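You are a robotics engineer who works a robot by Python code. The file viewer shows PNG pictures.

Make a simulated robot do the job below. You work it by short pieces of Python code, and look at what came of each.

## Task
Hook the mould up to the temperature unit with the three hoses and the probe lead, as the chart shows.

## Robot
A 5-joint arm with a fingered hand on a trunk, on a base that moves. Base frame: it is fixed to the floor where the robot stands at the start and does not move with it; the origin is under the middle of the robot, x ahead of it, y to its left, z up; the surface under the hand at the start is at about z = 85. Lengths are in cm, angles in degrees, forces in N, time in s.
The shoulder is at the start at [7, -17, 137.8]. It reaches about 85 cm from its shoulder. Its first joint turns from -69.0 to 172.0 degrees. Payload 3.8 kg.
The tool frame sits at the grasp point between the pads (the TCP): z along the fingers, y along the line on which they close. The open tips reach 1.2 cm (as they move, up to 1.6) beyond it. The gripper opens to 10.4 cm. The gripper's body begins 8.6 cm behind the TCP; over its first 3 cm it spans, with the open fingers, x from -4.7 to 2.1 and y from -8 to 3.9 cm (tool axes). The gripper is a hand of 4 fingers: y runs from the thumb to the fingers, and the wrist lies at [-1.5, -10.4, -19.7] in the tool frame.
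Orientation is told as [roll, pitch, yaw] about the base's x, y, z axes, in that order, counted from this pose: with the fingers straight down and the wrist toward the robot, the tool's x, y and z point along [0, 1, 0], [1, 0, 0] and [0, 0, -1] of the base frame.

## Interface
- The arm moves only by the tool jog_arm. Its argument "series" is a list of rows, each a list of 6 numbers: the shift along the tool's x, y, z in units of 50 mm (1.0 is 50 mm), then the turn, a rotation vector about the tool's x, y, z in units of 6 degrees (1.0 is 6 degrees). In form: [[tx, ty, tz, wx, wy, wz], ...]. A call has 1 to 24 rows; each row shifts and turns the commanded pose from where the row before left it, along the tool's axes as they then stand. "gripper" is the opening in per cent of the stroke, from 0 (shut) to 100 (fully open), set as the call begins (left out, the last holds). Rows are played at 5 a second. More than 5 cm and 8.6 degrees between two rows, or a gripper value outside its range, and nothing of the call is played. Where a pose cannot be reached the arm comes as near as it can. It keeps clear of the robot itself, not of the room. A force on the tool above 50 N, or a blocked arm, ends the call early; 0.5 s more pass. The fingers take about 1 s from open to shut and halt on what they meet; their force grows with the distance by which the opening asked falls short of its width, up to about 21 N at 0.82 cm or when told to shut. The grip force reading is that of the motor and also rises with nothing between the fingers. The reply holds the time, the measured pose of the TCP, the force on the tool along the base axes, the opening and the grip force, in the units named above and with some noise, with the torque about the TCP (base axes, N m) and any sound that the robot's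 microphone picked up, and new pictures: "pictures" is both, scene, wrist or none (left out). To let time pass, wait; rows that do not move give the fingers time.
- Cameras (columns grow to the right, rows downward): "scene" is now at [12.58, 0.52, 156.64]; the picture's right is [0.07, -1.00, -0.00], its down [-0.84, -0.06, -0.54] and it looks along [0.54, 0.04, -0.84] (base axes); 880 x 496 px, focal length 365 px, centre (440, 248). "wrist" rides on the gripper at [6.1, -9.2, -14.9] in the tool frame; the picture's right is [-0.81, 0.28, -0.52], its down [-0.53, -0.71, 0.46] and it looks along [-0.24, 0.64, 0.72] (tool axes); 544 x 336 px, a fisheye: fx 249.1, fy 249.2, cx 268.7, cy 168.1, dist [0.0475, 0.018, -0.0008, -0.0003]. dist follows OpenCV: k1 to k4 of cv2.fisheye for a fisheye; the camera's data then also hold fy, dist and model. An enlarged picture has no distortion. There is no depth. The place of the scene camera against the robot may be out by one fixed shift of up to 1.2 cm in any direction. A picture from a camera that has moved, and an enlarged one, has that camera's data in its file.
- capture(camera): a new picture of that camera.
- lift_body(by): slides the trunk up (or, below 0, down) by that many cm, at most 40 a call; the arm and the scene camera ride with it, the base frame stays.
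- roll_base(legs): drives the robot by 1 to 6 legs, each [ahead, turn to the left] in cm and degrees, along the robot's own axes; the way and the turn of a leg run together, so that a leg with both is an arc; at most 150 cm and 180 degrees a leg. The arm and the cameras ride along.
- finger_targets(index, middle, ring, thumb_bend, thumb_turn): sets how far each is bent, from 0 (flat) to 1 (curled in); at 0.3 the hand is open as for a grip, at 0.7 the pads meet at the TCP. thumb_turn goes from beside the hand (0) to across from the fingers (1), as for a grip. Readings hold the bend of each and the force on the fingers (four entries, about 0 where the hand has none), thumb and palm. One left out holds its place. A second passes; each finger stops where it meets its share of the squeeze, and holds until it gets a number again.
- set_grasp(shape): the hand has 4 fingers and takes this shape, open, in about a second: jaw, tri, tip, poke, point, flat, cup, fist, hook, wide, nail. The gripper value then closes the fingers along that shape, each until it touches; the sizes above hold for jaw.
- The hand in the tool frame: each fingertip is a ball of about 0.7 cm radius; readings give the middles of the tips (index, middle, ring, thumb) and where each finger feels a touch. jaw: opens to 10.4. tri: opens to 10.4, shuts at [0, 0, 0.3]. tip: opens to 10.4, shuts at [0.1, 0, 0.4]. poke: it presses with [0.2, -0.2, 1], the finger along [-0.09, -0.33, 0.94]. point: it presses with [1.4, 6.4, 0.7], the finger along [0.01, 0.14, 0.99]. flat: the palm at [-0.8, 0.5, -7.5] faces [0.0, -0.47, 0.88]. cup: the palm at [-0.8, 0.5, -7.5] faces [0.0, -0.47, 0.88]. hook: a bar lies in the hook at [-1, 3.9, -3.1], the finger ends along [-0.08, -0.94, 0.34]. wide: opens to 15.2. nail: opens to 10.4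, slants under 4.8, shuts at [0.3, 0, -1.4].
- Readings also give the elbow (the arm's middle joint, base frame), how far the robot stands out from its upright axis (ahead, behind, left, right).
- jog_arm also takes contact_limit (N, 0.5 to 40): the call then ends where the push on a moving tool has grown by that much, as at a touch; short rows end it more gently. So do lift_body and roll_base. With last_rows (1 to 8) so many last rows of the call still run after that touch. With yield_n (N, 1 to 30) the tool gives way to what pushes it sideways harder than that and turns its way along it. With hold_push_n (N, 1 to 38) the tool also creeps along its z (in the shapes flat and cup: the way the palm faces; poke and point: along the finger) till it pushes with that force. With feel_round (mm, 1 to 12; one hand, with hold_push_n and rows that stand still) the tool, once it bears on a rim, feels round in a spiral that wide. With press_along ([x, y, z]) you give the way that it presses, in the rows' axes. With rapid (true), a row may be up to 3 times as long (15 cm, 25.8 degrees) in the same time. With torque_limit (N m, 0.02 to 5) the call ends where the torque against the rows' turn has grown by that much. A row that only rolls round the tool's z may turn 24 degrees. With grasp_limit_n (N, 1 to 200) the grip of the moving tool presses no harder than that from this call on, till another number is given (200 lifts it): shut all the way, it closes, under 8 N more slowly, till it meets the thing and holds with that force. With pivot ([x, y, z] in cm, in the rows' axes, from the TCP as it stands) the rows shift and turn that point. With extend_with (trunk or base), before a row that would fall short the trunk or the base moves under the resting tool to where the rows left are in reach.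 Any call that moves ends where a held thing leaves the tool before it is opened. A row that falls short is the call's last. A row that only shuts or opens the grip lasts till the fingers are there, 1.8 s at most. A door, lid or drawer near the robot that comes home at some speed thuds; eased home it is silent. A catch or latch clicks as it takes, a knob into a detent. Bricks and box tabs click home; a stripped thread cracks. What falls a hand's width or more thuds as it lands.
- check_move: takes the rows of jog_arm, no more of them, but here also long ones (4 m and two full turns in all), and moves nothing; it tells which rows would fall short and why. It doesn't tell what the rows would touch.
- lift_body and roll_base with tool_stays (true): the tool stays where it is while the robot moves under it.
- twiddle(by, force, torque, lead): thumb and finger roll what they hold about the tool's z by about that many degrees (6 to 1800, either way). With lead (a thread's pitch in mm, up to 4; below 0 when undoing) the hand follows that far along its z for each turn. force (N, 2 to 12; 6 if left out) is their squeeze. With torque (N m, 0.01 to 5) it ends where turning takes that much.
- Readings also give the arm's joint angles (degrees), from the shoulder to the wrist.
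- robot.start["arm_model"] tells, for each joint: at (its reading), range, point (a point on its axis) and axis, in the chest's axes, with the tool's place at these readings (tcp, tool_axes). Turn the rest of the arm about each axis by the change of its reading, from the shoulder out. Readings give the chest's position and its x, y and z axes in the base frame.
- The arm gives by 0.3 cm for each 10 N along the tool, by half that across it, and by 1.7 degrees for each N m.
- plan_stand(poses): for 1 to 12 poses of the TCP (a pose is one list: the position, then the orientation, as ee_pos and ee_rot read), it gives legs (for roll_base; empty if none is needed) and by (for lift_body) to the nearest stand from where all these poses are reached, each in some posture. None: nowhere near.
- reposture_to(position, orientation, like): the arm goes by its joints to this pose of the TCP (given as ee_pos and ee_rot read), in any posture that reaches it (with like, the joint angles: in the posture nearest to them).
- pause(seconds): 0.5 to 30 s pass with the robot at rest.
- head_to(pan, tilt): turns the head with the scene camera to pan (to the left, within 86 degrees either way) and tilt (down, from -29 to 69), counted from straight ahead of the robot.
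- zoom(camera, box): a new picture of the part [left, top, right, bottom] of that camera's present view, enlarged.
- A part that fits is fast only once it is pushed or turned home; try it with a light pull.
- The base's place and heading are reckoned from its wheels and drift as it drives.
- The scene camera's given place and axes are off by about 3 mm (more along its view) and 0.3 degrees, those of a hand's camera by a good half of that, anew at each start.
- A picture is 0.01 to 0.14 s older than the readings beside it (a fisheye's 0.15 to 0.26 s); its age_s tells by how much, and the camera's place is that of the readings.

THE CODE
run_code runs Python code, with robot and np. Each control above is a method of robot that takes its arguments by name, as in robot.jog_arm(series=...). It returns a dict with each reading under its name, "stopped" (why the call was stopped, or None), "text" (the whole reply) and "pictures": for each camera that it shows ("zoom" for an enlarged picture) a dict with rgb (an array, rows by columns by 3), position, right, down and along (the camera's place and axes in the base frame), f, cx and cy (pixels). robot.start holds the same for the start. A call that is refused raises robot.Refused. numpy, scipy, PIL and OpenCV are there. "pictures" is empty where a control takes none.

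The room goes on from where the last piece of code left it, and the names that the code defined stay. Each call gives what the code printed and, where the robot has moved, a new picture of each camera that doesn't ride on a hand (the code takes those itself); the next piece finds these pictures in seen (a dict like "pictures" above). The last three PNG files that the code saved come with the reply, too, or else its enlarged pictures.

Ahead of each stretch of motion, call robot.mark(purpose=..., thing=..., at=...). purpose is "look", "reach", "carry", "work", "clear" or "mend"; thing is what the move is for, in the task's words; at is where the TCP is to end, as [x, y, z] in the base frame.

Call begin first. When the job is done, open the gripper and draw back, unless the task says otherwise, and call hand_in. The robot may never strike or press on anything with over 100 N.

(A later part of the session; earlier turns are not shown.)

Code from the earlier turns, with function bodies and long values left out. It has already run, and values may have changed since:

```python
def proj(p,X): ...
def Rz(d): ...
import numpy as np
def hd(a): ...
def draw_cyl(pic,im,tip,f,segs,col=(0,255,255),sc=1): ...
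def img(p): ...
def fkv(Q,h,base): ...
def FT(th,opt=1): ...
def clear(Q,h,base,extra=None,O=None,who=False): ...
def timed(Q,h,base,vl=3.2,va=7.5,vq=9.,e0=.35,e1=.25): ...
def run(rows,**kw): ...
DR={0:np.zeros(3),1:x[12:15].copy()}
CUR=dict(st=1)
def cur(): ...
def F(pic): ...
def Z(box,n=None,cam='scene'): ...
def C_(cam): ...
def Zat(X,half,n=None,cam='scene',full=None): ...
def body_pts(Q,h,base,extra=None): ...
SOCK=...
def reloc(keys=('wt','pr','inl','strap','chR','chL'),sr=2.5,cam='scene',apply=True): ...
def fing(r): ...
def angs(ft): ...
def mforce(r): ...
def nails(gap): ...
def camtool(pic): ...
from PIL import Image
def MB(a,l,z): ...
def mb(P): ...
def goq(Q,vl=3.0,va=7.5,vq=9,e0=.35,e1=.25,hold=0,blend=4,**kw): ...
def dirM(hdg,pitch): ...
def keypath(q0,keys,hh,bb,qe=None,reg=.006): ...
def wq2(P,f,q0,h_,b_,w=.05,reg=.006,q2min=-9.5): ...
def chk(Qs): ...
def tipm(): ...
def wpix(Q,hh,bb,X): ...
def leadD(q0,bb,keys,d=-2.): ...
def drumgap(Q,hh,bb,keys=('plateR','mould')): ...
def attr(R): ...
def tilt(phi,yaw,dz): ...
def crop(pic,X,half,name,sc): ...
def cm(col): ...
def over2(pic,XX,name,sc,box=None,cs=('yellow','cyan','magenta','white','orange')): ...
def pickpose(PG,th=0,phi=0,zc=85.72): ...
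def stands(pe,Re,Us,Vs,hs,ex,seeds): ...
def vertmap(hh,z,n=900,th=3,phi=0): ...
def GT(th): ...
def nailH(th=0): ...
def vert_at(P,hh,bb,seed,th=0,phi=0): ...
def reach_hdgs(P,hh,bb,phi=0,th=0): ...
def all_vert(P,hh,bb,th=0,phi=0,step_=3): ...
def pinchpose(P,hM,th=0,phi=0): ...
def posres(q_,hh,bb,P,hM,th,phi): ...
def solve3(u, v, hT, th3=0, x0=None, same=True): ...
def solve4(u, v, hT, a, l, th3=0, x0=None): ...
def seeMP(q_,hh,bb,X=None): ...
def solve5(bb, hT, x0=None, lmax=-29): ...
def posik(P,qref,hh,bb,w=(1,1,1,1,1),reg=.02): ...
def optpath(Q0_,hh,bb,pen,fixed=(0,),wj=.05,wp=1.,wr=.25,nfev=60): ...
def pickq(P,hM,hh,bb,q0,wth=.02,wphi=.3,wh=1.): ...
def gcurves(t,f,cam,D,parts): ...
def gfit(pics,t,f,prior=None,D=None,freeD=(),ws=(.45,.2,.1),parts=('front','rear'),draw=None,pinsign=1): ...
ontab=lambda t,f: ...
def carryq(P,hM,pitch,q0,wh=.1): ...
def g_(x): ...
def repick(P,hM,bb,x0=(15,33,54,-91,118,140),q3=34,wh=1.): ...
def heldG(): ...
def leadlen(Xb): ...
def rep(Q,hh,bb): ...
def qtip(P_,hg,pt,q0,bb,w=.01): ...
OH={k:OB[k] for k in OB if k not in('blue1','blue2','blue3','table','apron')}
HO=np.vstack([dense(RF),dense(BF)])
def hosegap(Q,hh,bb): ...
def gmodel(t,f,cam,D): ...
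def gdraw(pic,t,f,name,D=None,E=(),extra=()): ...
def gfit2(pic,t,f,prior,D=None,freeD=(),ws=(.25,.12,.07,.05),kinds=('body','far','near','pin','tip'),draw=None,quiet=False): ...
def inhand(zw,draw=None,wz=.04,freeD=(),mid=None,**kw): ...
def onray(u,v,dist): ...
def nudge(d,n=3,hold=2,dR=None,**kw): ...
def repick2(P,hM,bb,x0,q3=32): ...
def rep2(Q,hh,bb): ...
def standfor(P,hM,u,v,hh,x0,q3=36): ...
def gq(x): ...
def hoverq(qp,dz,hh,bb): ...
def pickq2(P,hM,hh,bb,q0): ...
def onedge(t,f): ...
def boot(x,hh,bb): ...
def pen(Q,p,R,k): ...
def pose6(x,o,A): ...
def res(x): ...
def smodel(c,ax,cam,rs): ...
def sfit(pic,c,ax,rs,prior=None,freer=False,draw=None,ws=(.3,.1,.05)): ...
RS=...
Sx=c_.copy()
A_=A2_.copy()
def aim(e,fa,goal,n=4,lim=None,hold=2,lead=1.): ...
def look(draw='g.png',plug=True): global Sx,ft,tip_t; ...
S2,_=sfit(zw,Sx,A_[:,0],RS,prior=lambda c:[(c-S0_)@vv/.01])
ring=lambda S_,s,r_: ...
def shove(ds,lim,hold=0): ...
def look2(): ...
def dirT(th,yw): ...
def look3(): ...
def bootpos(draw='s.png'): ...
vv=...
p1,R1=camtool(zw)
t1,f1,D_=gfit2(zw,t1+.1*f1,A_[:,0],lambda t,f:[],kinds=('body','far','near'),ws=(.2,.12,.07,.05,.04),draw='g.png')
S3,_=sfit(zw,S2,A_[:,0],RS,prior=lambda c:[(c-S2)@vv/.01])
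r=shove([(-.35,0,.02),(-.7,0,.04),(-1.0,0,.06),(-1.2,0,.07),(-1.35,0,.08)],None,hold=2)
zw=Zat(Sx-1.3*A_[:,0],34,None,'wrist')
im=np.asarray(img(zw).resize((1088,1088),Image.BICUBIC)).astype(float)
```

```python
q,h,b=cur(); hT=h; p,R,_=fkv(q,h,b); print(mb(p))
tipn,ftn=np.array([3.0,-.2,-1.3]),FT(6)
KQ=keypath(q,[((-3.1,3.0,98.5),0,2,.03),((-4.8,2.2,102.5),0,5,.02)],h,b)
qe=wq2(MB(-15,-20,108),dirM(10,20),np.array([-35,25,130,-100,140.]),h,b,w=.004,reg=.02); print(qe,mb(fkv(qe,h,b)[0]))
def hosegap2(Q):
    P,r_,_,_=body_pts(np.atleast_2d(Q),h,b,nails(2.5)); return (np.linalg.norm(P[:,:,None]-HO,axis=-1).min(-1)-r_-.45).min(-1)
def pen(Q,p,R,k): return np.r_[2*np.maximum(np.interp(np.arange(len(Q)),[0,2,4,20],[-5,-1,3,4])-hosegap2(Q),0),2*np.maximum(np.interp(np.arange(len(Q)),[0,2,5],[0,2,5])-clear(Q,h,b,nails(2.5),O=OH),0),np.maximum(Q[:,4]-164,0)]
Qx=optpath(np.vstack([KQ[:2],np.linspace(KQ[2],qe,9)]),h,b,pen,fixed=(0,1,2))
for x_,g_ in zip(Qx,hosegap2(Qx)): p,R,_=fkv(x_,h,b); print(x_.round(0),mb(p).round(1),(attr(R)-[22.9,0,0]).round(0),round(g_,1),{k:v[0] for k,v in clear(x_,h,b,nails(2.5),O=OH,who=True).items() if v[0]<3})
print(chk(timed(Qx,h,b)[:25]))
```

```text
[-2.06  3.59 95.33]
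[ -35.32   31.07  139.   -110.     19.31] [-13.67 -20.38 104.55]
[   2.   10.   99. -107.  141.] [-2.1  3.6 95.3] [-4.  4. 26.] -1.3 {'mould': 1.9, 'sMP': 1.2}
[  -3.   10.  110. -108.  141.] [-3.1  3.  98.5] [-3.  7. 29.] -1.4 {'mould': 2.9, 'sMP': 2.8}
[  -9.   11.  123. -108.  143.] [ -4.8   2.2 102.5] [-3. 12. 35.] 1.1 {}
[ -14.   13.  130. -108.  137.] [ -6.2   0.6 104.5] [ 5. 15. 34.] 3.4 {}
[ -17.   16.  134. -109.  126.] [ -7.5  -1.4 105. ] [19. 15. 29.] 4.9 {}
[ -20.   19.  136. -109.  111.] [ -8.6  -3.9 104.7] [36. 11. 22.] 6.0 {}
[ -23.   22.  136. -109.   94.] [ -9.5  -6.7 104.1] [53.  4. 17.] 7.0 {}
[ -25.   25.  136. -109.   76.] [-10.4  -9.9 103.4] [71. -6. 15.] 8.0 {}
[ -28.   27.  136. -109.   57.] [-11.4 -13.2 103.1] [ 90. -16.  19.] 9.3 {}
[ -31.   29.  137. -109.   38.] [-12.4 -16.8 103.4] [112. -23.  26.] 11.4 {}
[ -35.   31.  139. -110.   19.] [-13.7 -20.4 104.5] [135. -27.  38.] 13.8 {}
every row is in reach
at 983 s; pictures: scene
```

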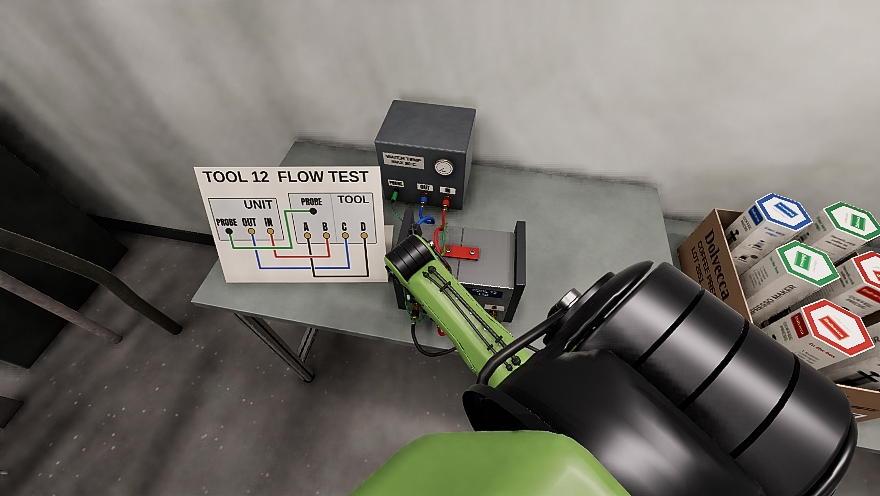

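```python
qe=np.array([-36,38,132,-106,143.]); print(mb(fkv(qe,h,b)[0]),attr(fkv(qe,h,b)[1])-[22.9,0,0])
Qx=optpath(np.vstack([KQ[:2],np.linspace(KQ[2],qe,9)]),h,b,pen,fixed=(0,1,2))
for x_,g_ in zip(Qx,hosegap2(Qx)): p,R,_=fkv(x_,h,b); print(x_.round(0),mb(p).round(1),round(g_,1),{k:v[0] for k,v in clear(x_,h,b,nails(2.5),O=OH,who=True).items() if v[0]<5})
robot.mark(purpose='clear',thing='probe lead plug in mould PROBE',at=list(fkv(qe,h,b)[0]))
r=run([[0]*6]*3,gripper=24,grasp_limit_n=200); fing(r)
r=goq(Qx[:4],vl=1.2,va=5,contact_limit=3,blend=3); fing(r)
w=C_('wrist'); img(w).resize((1088,672),Image.LANCZOS).save('w.png'); Zat(Sx-1.5*A_[:,0],40,'g.png','wrist');
```

```text
[ -5.22 -18.76 102.76] [18.55 14.37  6.01]
[   2.   10.   99. -107.  141.] [-2.1  3.6 95.3] -1.3 {'mould': 1.9, 'plateL': 3.3, 'sB': 4.5, 'sMP': 1.2, 'pB': 4.1}
[  -3.   10.  110. -108.  141.] [-3.1  3.  98.5] -1.4 {'mould': 2.9, 'plateL': 4.9, 'sMP': 2.8}
[  -9.   11.  123. -108.  143.] [ -4.8   2.2 102.5] 1.1 {'mould': 4.6}
[ -13.   13.  130. -108.  144.] [ -5.7   0.7 104.7] 3.4 {}
[ -17.   16.  134. -109.  144.] [ -6.1  -1.3 105.6] 5.1 {}
[ -19.   19.  136. -109.  144.] [ -6.2  -3.7 105.7] 6.3 {}
[ -22.   23.  136. -109.  144.] [ -6.   -6.4 105.3] 7.6 {}
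[ -25.   26.  136. -109.  143.] [ -5.9  -9.3 104.8] 8.3 {}
[ -29.   30.  135. -108.  143.] [ -5.7 -12.3 104.1] 9.1 {}
[ -32.   34.  134. -107.  143.] [ -5.5 -15.5 103.4] 10.7 {}
[ -36.   38.  132. -106.  143.] [ -5.2 -18.8 102.8] 12.9 {}
t 986.1 stop None pos [22.44, -3.23, 95.37] rot [4.1, 25.9, -63.4] F [-0.6, -0.2, -1.7] gap 2.45 gf 0.1 q [   1.6    9.8   99.  -107.1  141.3] base [-11.52 -36.86  76.54] h 148.67
    ['mean force: [0.2, 0.01, -0.55]', "joints allow a turn about the tool's z of: [0.0, 0.0]"]
   tips [[0.17, 1.88, -1.32], [-0.88, -0.41, -4.73], [-2.44, -0.7, -5.47], [0.21, -2.12, -1.41]] ff [0.1, 0.1, 0.0, 0.1, 0.0, 0.0] bend [0.71, 0.93, 0.95, 0.5, 1.0]
t 990.9 stop None pos [20.5, -7.73, 104.49] rot [18.3, 34.8, -52.6] F [0.2, 0.3, 0.2] gap 2.58 gf 0.0 q [ -13.5   13.   130.3 -108.3  144. ] base [-11.51 -36.84  76.55] h 148.67
    ["joints allow a turn about the tool's z of: [0.0, 0.0]"]
   tips [[0.2, 1.93, -1.36], [-0.88, -0.41, -4.73], [-2.44, -0.7, -5.47], [0.21, -2.12, -1.41]] ff [0.0, 0.1, 0.0, 0.1, 0.0, 0.0] bend [0.71, 0.93, 0.95, 0.5, 1.0]
at 991 s; pictures: scene, w.png, g.png
```

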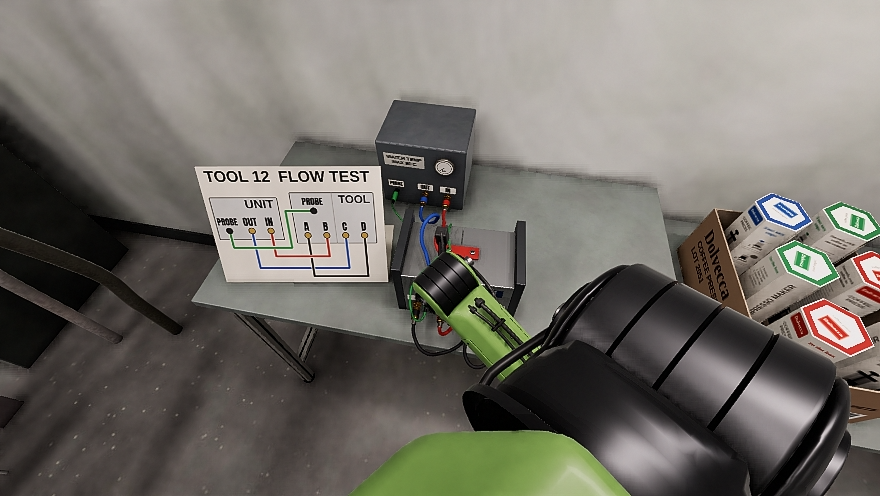

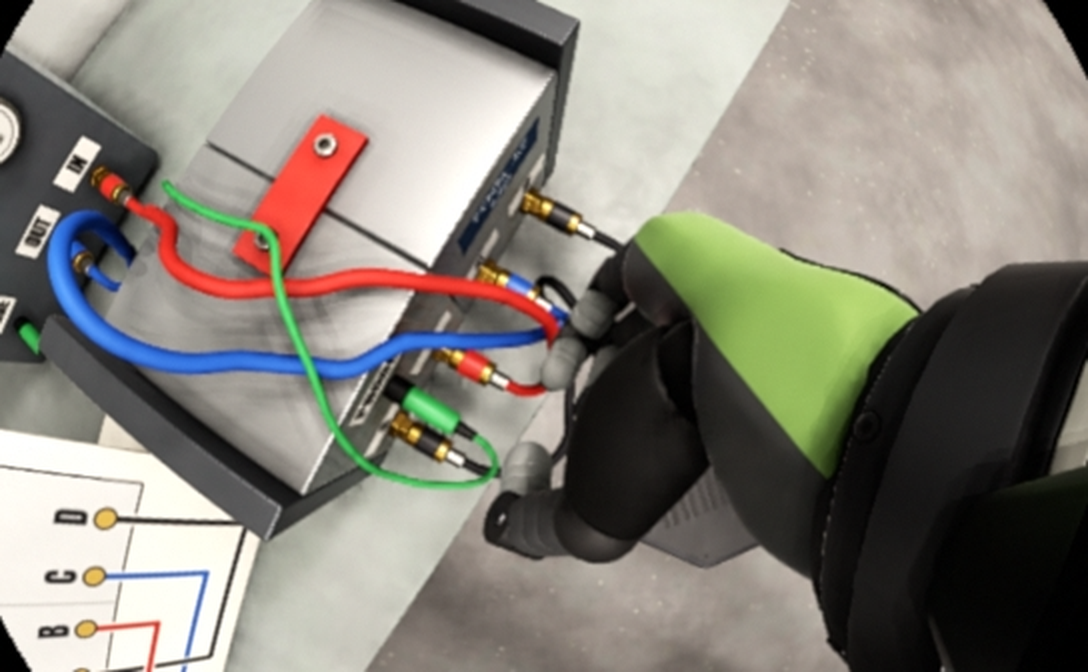

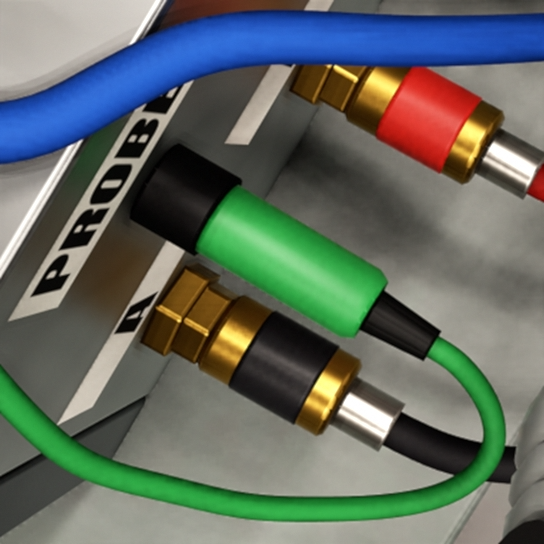

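```python
full=C_('wrist'); fs=C_('scene'); im=Image.new('RGB',(544*4,544*2))
for i,k in enumerate(['MP','A','B','C','D']):
    z=Zat(SOCK[k][0]-1.2*hd(SOCK[k][1]),20,None,'wrist',full); im.paste(img(z),(544*(i%4),544*(i//4)))
for i,k in enumerate(['UP','OUT','IN']):
    z=Zat(SOCK[k][0]-1.2*hd(SOCK[k][1]),14,None,'scene',fs); im.paste(img(z).crop((192,0,688,496)).resize((544,544)),(544*(i+1),544))
im.resize((1904,952),Image.LANCZOS).save('all.png')
q,h,b=cur(); qe=np.array([-42,48,130,-106,143.]); exO=(np.array([[.6,5.9,.3],[0,-6,.2],[.5,6.3,-2.5],[0,-6,-3]]),np.array([.7,.7,1.1,1.2]))
def hg(Q):
    P,r_,_,_=body_pts(np.atleast_2d(Q),h,b,exO); return (np.linalg.norm(P[:,:,None]-HO,axis=-1).min(-1)-r_-.45).min(-1)
def pen(Q,p,R,k): return np.r_[2*np.maximum(np.interp(np.arange(len(Q)),[0,1,3],[0,2,3.5])-hg(Q),0),2*np.maximum(5-clear(Q,h,b,exO,O=OH),0)]
Qx=optpath(np.linspace(q,qe,10),h,b,pen)
for x_,g_ in zip(Qx,hg(Qx)): p,R,_=fkv(x_,h,b); print(x_.round(0),mb(p).round(1),round(g_,1),float(clear(x_,h,b,exO,O=OH).round(1)))
print(chk(timed(Qx,h,b)[:25]))
```

```text
[ -14.   13.  130. -108.  144.] [ -6.1   0.6 104.6] 1.1 5.5
[ -17.   16.  132. -109.  143.] [ -6.2  -2.4 104.3] 3.8 5.4
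[ -20.   20.  133. -109.  143.] [ -6.4  -5.3 104.1] 6.7 5.4
[ -24.   24.  134. -109.  143.] [ -6.4  -8.3 103.9] 6.2 5.2
[ -27.   28.  134. -109.  143.] [ -6.3 -11.1 103.7] 6.4 5.0
[ -30.   32.  134. -109.  143.] [ -6.  -13.9 103.7] 7.4 5.0
[ -33.   36.  134. -108.  143.] [ -5.5 -16.7 103.7] 9.1 5.9
[ -36.   40.  133. -108.  143.] [ -4.9 -19.3 103.7] 11.1 7.1
[ -39.   44.  132. -107.  143.] [ -4.1 -22.  103.8] 13.2 7.1
[ -42.   48.  130. -106.  143.] [ -3.3 -24.6 103.9] 15.5 6.8
every row is in reach
at 991 s; pictures: scene, all.png
```

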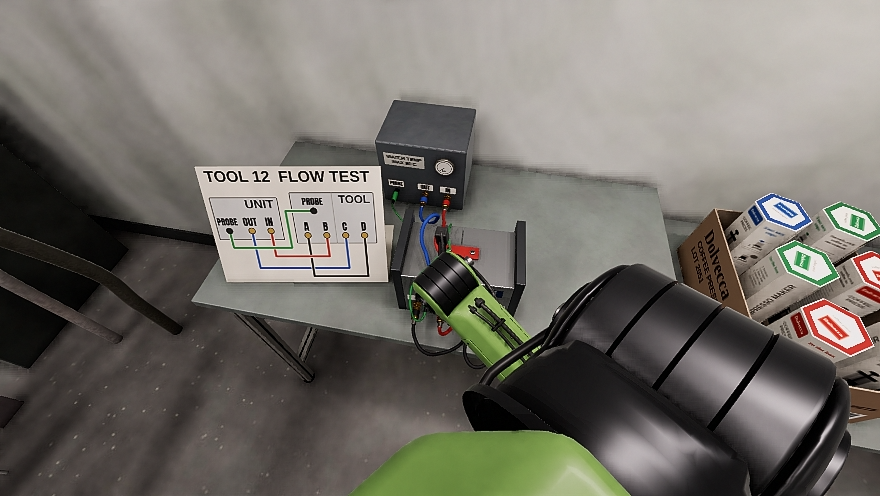

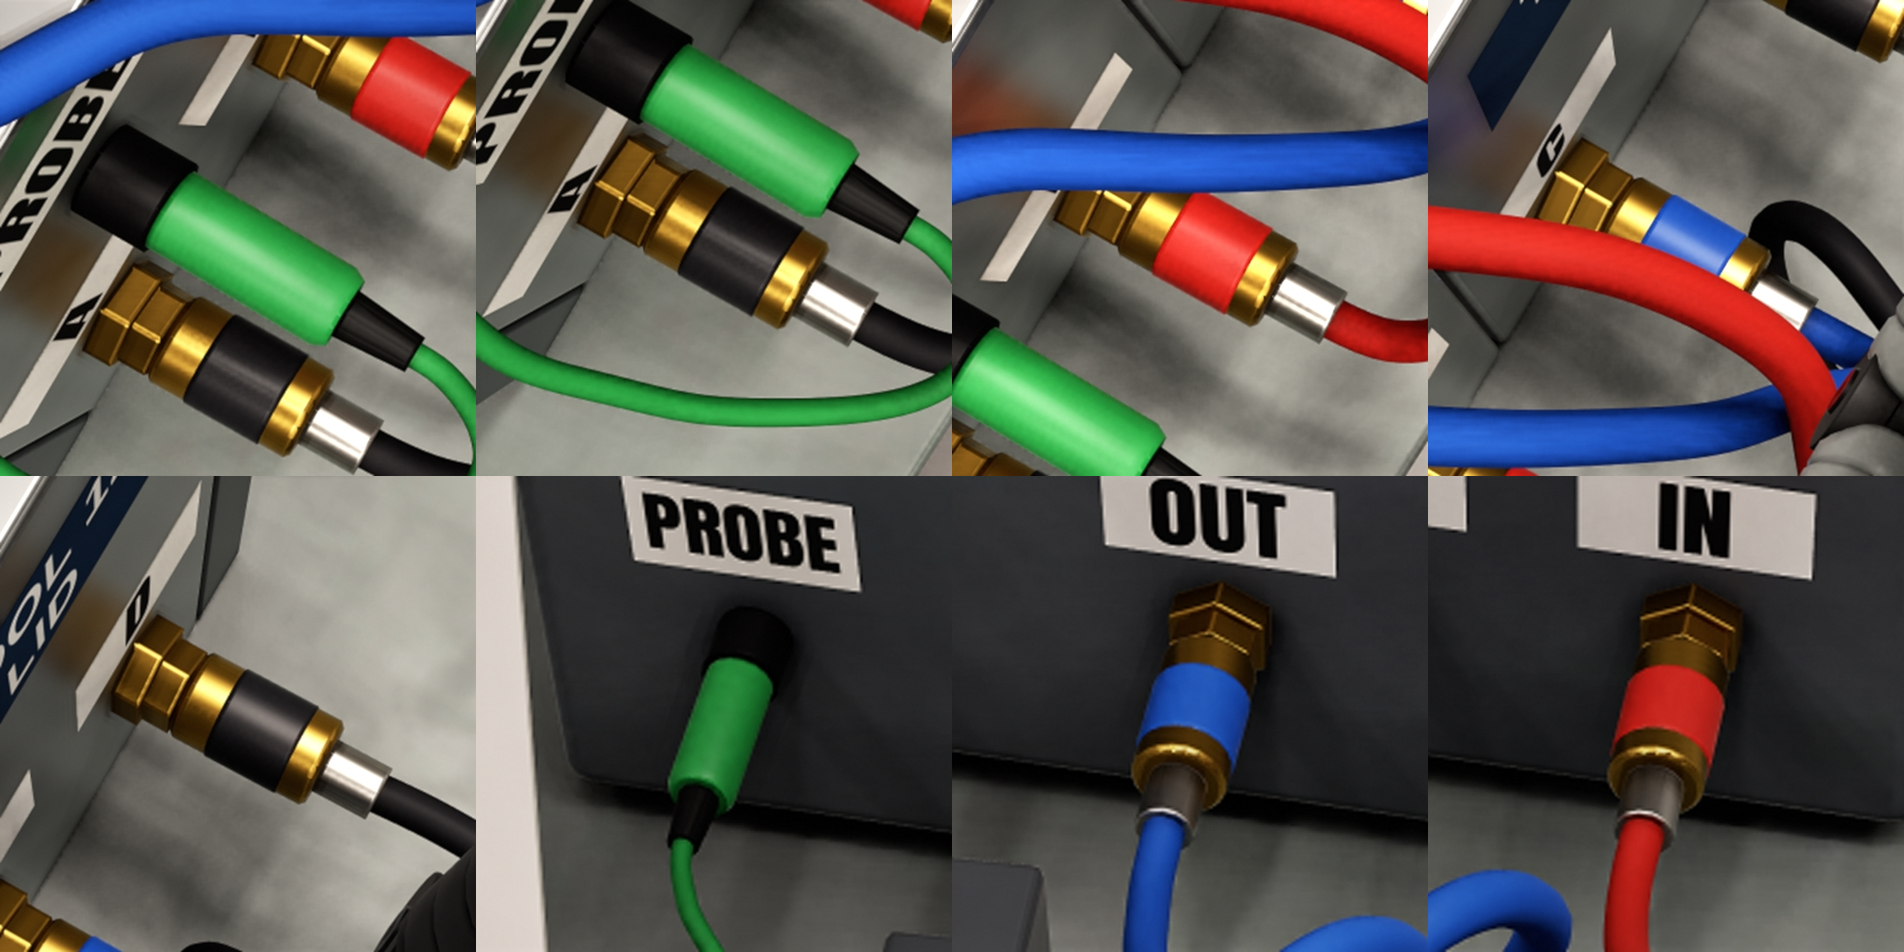

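```python
qe=np.array([-52,52,133,-105,143.]); Qx=optpath(np.linspace(q,qe,11),h,b,pen)
print([mb(fkv(x_,h,b)[0]).round(0).tolist() for x_ in Qx[::2]],hg(Qx).round(1),clear(Qx,h,b,exO,O=OH).round(1),chk(timed(Qx,h,b)[:25]))
robot.mark(purpose='clear',thing='probe lead plug in mould PROBE',at=list(fkv(qe,h,b)[0]))
r=goq(Qx,vl=3,va=7.5,gripper=100); fing(r)
Zat(MB(10,2,96),95,'s.png'); Zat(MB(-3,-2,93),42,'g.png');
```

```text
[[-6.0, 1.0, 105.0], [-6.0, -5.0, 104.0], [-7.0, -11.0, 104.0], [-7.0, -17.0, 104.0], [-7.0, -23.0, 104.0], [-7.0, -28.0, 104.0]] [ 1.1  3.8  6.7  6.4  6.8  8.   9.9 12.2 14.7 17.  19.6] [ 5.5  5.3  5.2  5.1  5.   5.3  6.7  8.3 10.1 10.8 12.2] every row is in reach
t 994.1 stop None pos [34.35, -33.16, 104.02] rot [4.6, -7.7, -29.5] F [0.1, -0.5, -1.0] gap 10.36 gf 0.0 q [ -52.    52.2  132.7 -104.3  143.1] base [-11.49 -36.87  76.55] h 148.67
    ["joints allow a turn about the tool's z of: [0.0, 0.0]"]
   tips [[0.07, 5.77, 0.19], [-0.88, -0.41, -4.73], [-2.44, -0.7, -5.47], [-0.08, -5.94, 0.24]] ff [0.0, 0.0, 0.0, 0.1, 0.0, 0.1] bend [0.3, 0.93, 0.95, 0.3, 0.97]
at 994 s; pictures: scene, s.png, g.png
```

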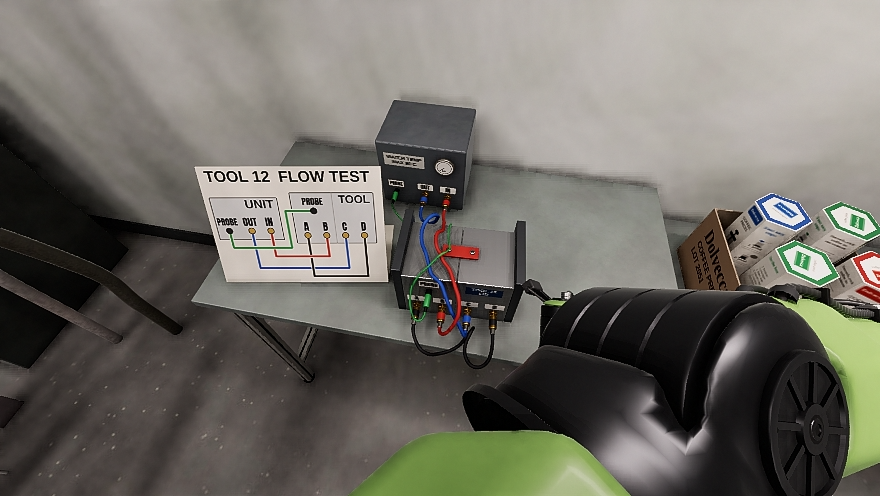

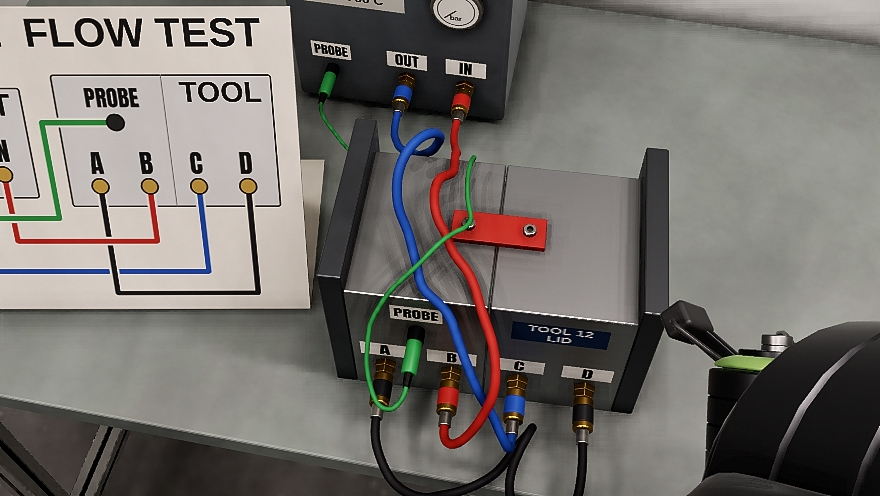

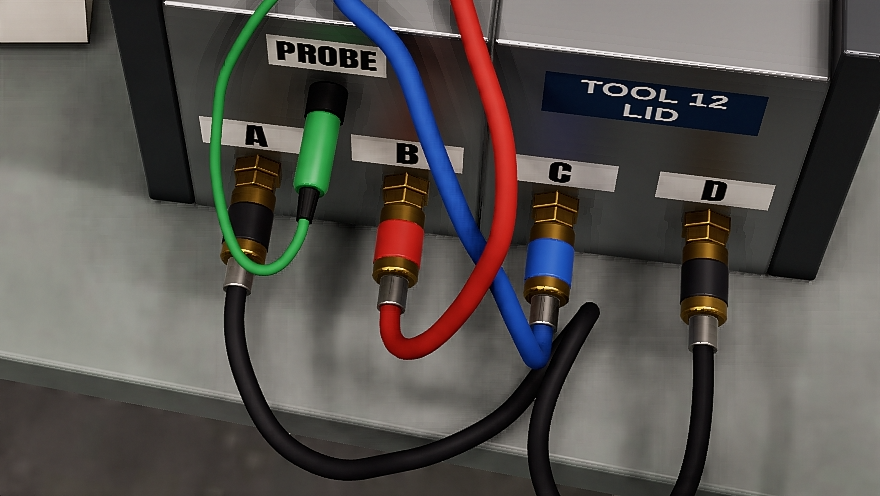

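```python
reloc(sr=2,apply=True); fs=C_('scene'); im=Image.new('RGB',(600*3,600))
def outline(pic,imz,c,ax,segs,sc): draw_cyl(F(pic),imz,c,ax,segs,sc=sc)
for i,k in enumerate(['UP','MP']):
    c,ax=SOCK[k][0]+(.15*hd(SOCK[k][1]) if k=='MP' else 0),hd(SOCK[k][1]); z=Zat(c-1.5*ax,14,None,'scene',fs); sc=2.4; I=img(z).resize((int(880*sc),int(496*sc)),Image.BICUBIC); I=Image.fromarray((255*(np.asarray(I)/255)**.55).astype(np.uint8))
    t_,f_,_=gfit([z],c+1.38*ax,ax,lambda t,f:[(t[2]-c[2])/.003,f[2]/.002],ws=(.4,.2,.12)); print(k,'pin depth by the body outline %.2f of 1.38'%((t_-c)@ax),'side %.2f'%((t_-c)@np.cross([0,0,1],ax)))
    outline(z,I,c,ax,[(-1.2,.75),(0,.75),(2.8,.64),(4.14,.29)],sc); u,v=proj(F(z),c-1.5*ax)[0]*sc; im.paste(I.crop((int(u-380),int(v-380),int(u+380),int(v+380))).resize((600,600),Image.LANCZOS),(600*i,0))
z=Z([190,160,395,290]); im.paste(img(z).resize((600,int(600*496/880))),(1200,100)); im.save('all.png')
Zat((SOCK['OUT'][0]+SOCK['IN'][0])/2-2*hd(20),22,'u.png');
```

```text
wt 0.98 0.0 0.0;   pr 0.95 0.0 0.0;   inl 0.99 0.0 0.0;   strap 0.56 -0.08 0.0;   chR 0.97 0.0 -0.04;   chL 0.98 0.04 0.0;
 drift [ 0.06  0.1  -6.27] res 0.03 5
  green edges {'body': 48, 'front': 10, 'rear': 6, 'pin': 0, 'tip': 0} med 0.011 {}
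UP pin depth by the body outline 1.44 of 1.38 side -0.02
  green edges {'body': 48, 'front': 10, 'rear': 5, 'pin': 0, 'tip': 0} med 0.010 {}
MP pin depth by the body outline 1.51 of 1.38 side -0.04
at 994 s; pictures: all.png, u.png
```

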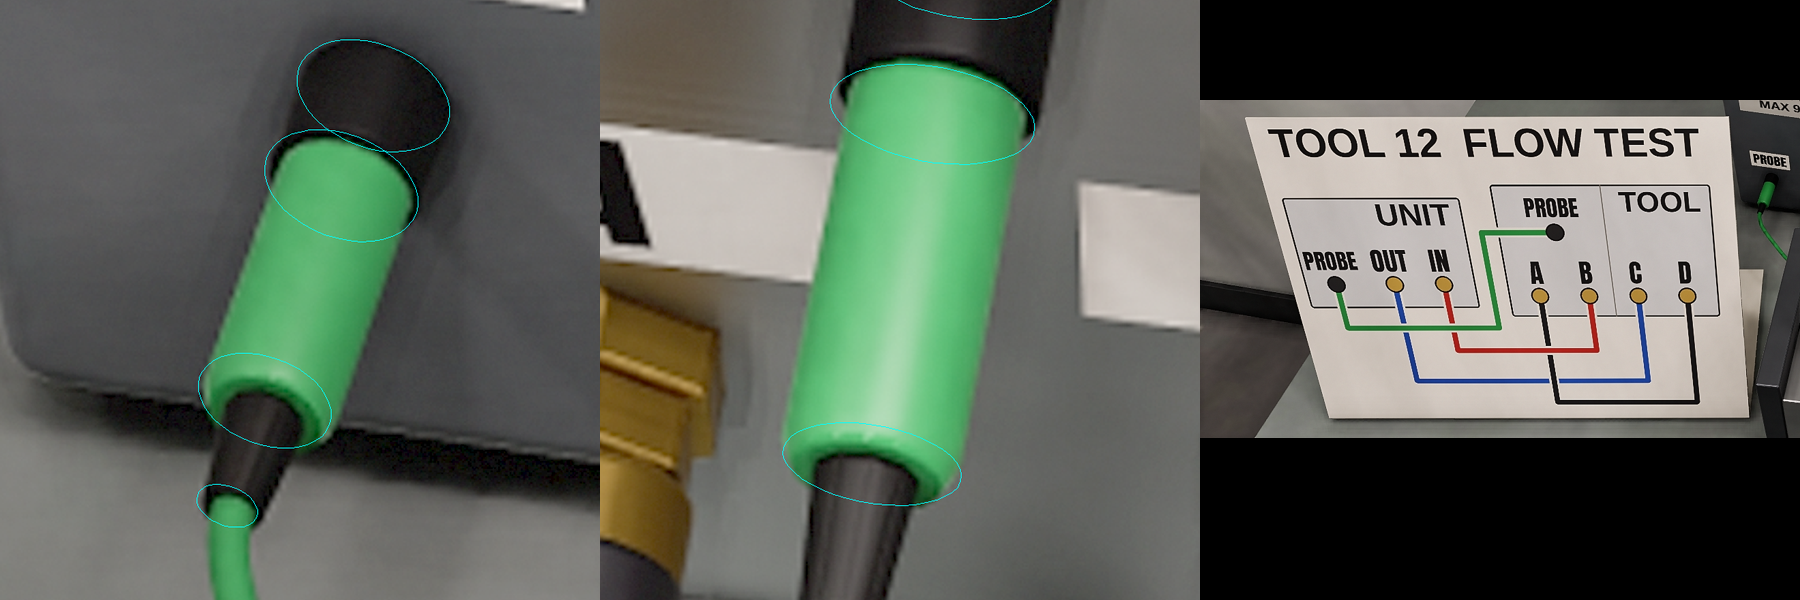

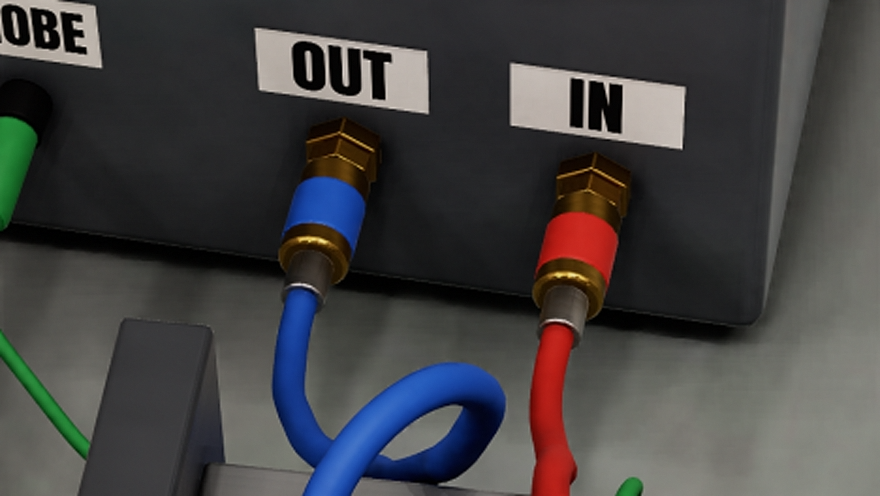

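Request:
hand_in()

```text
Handed in.
```

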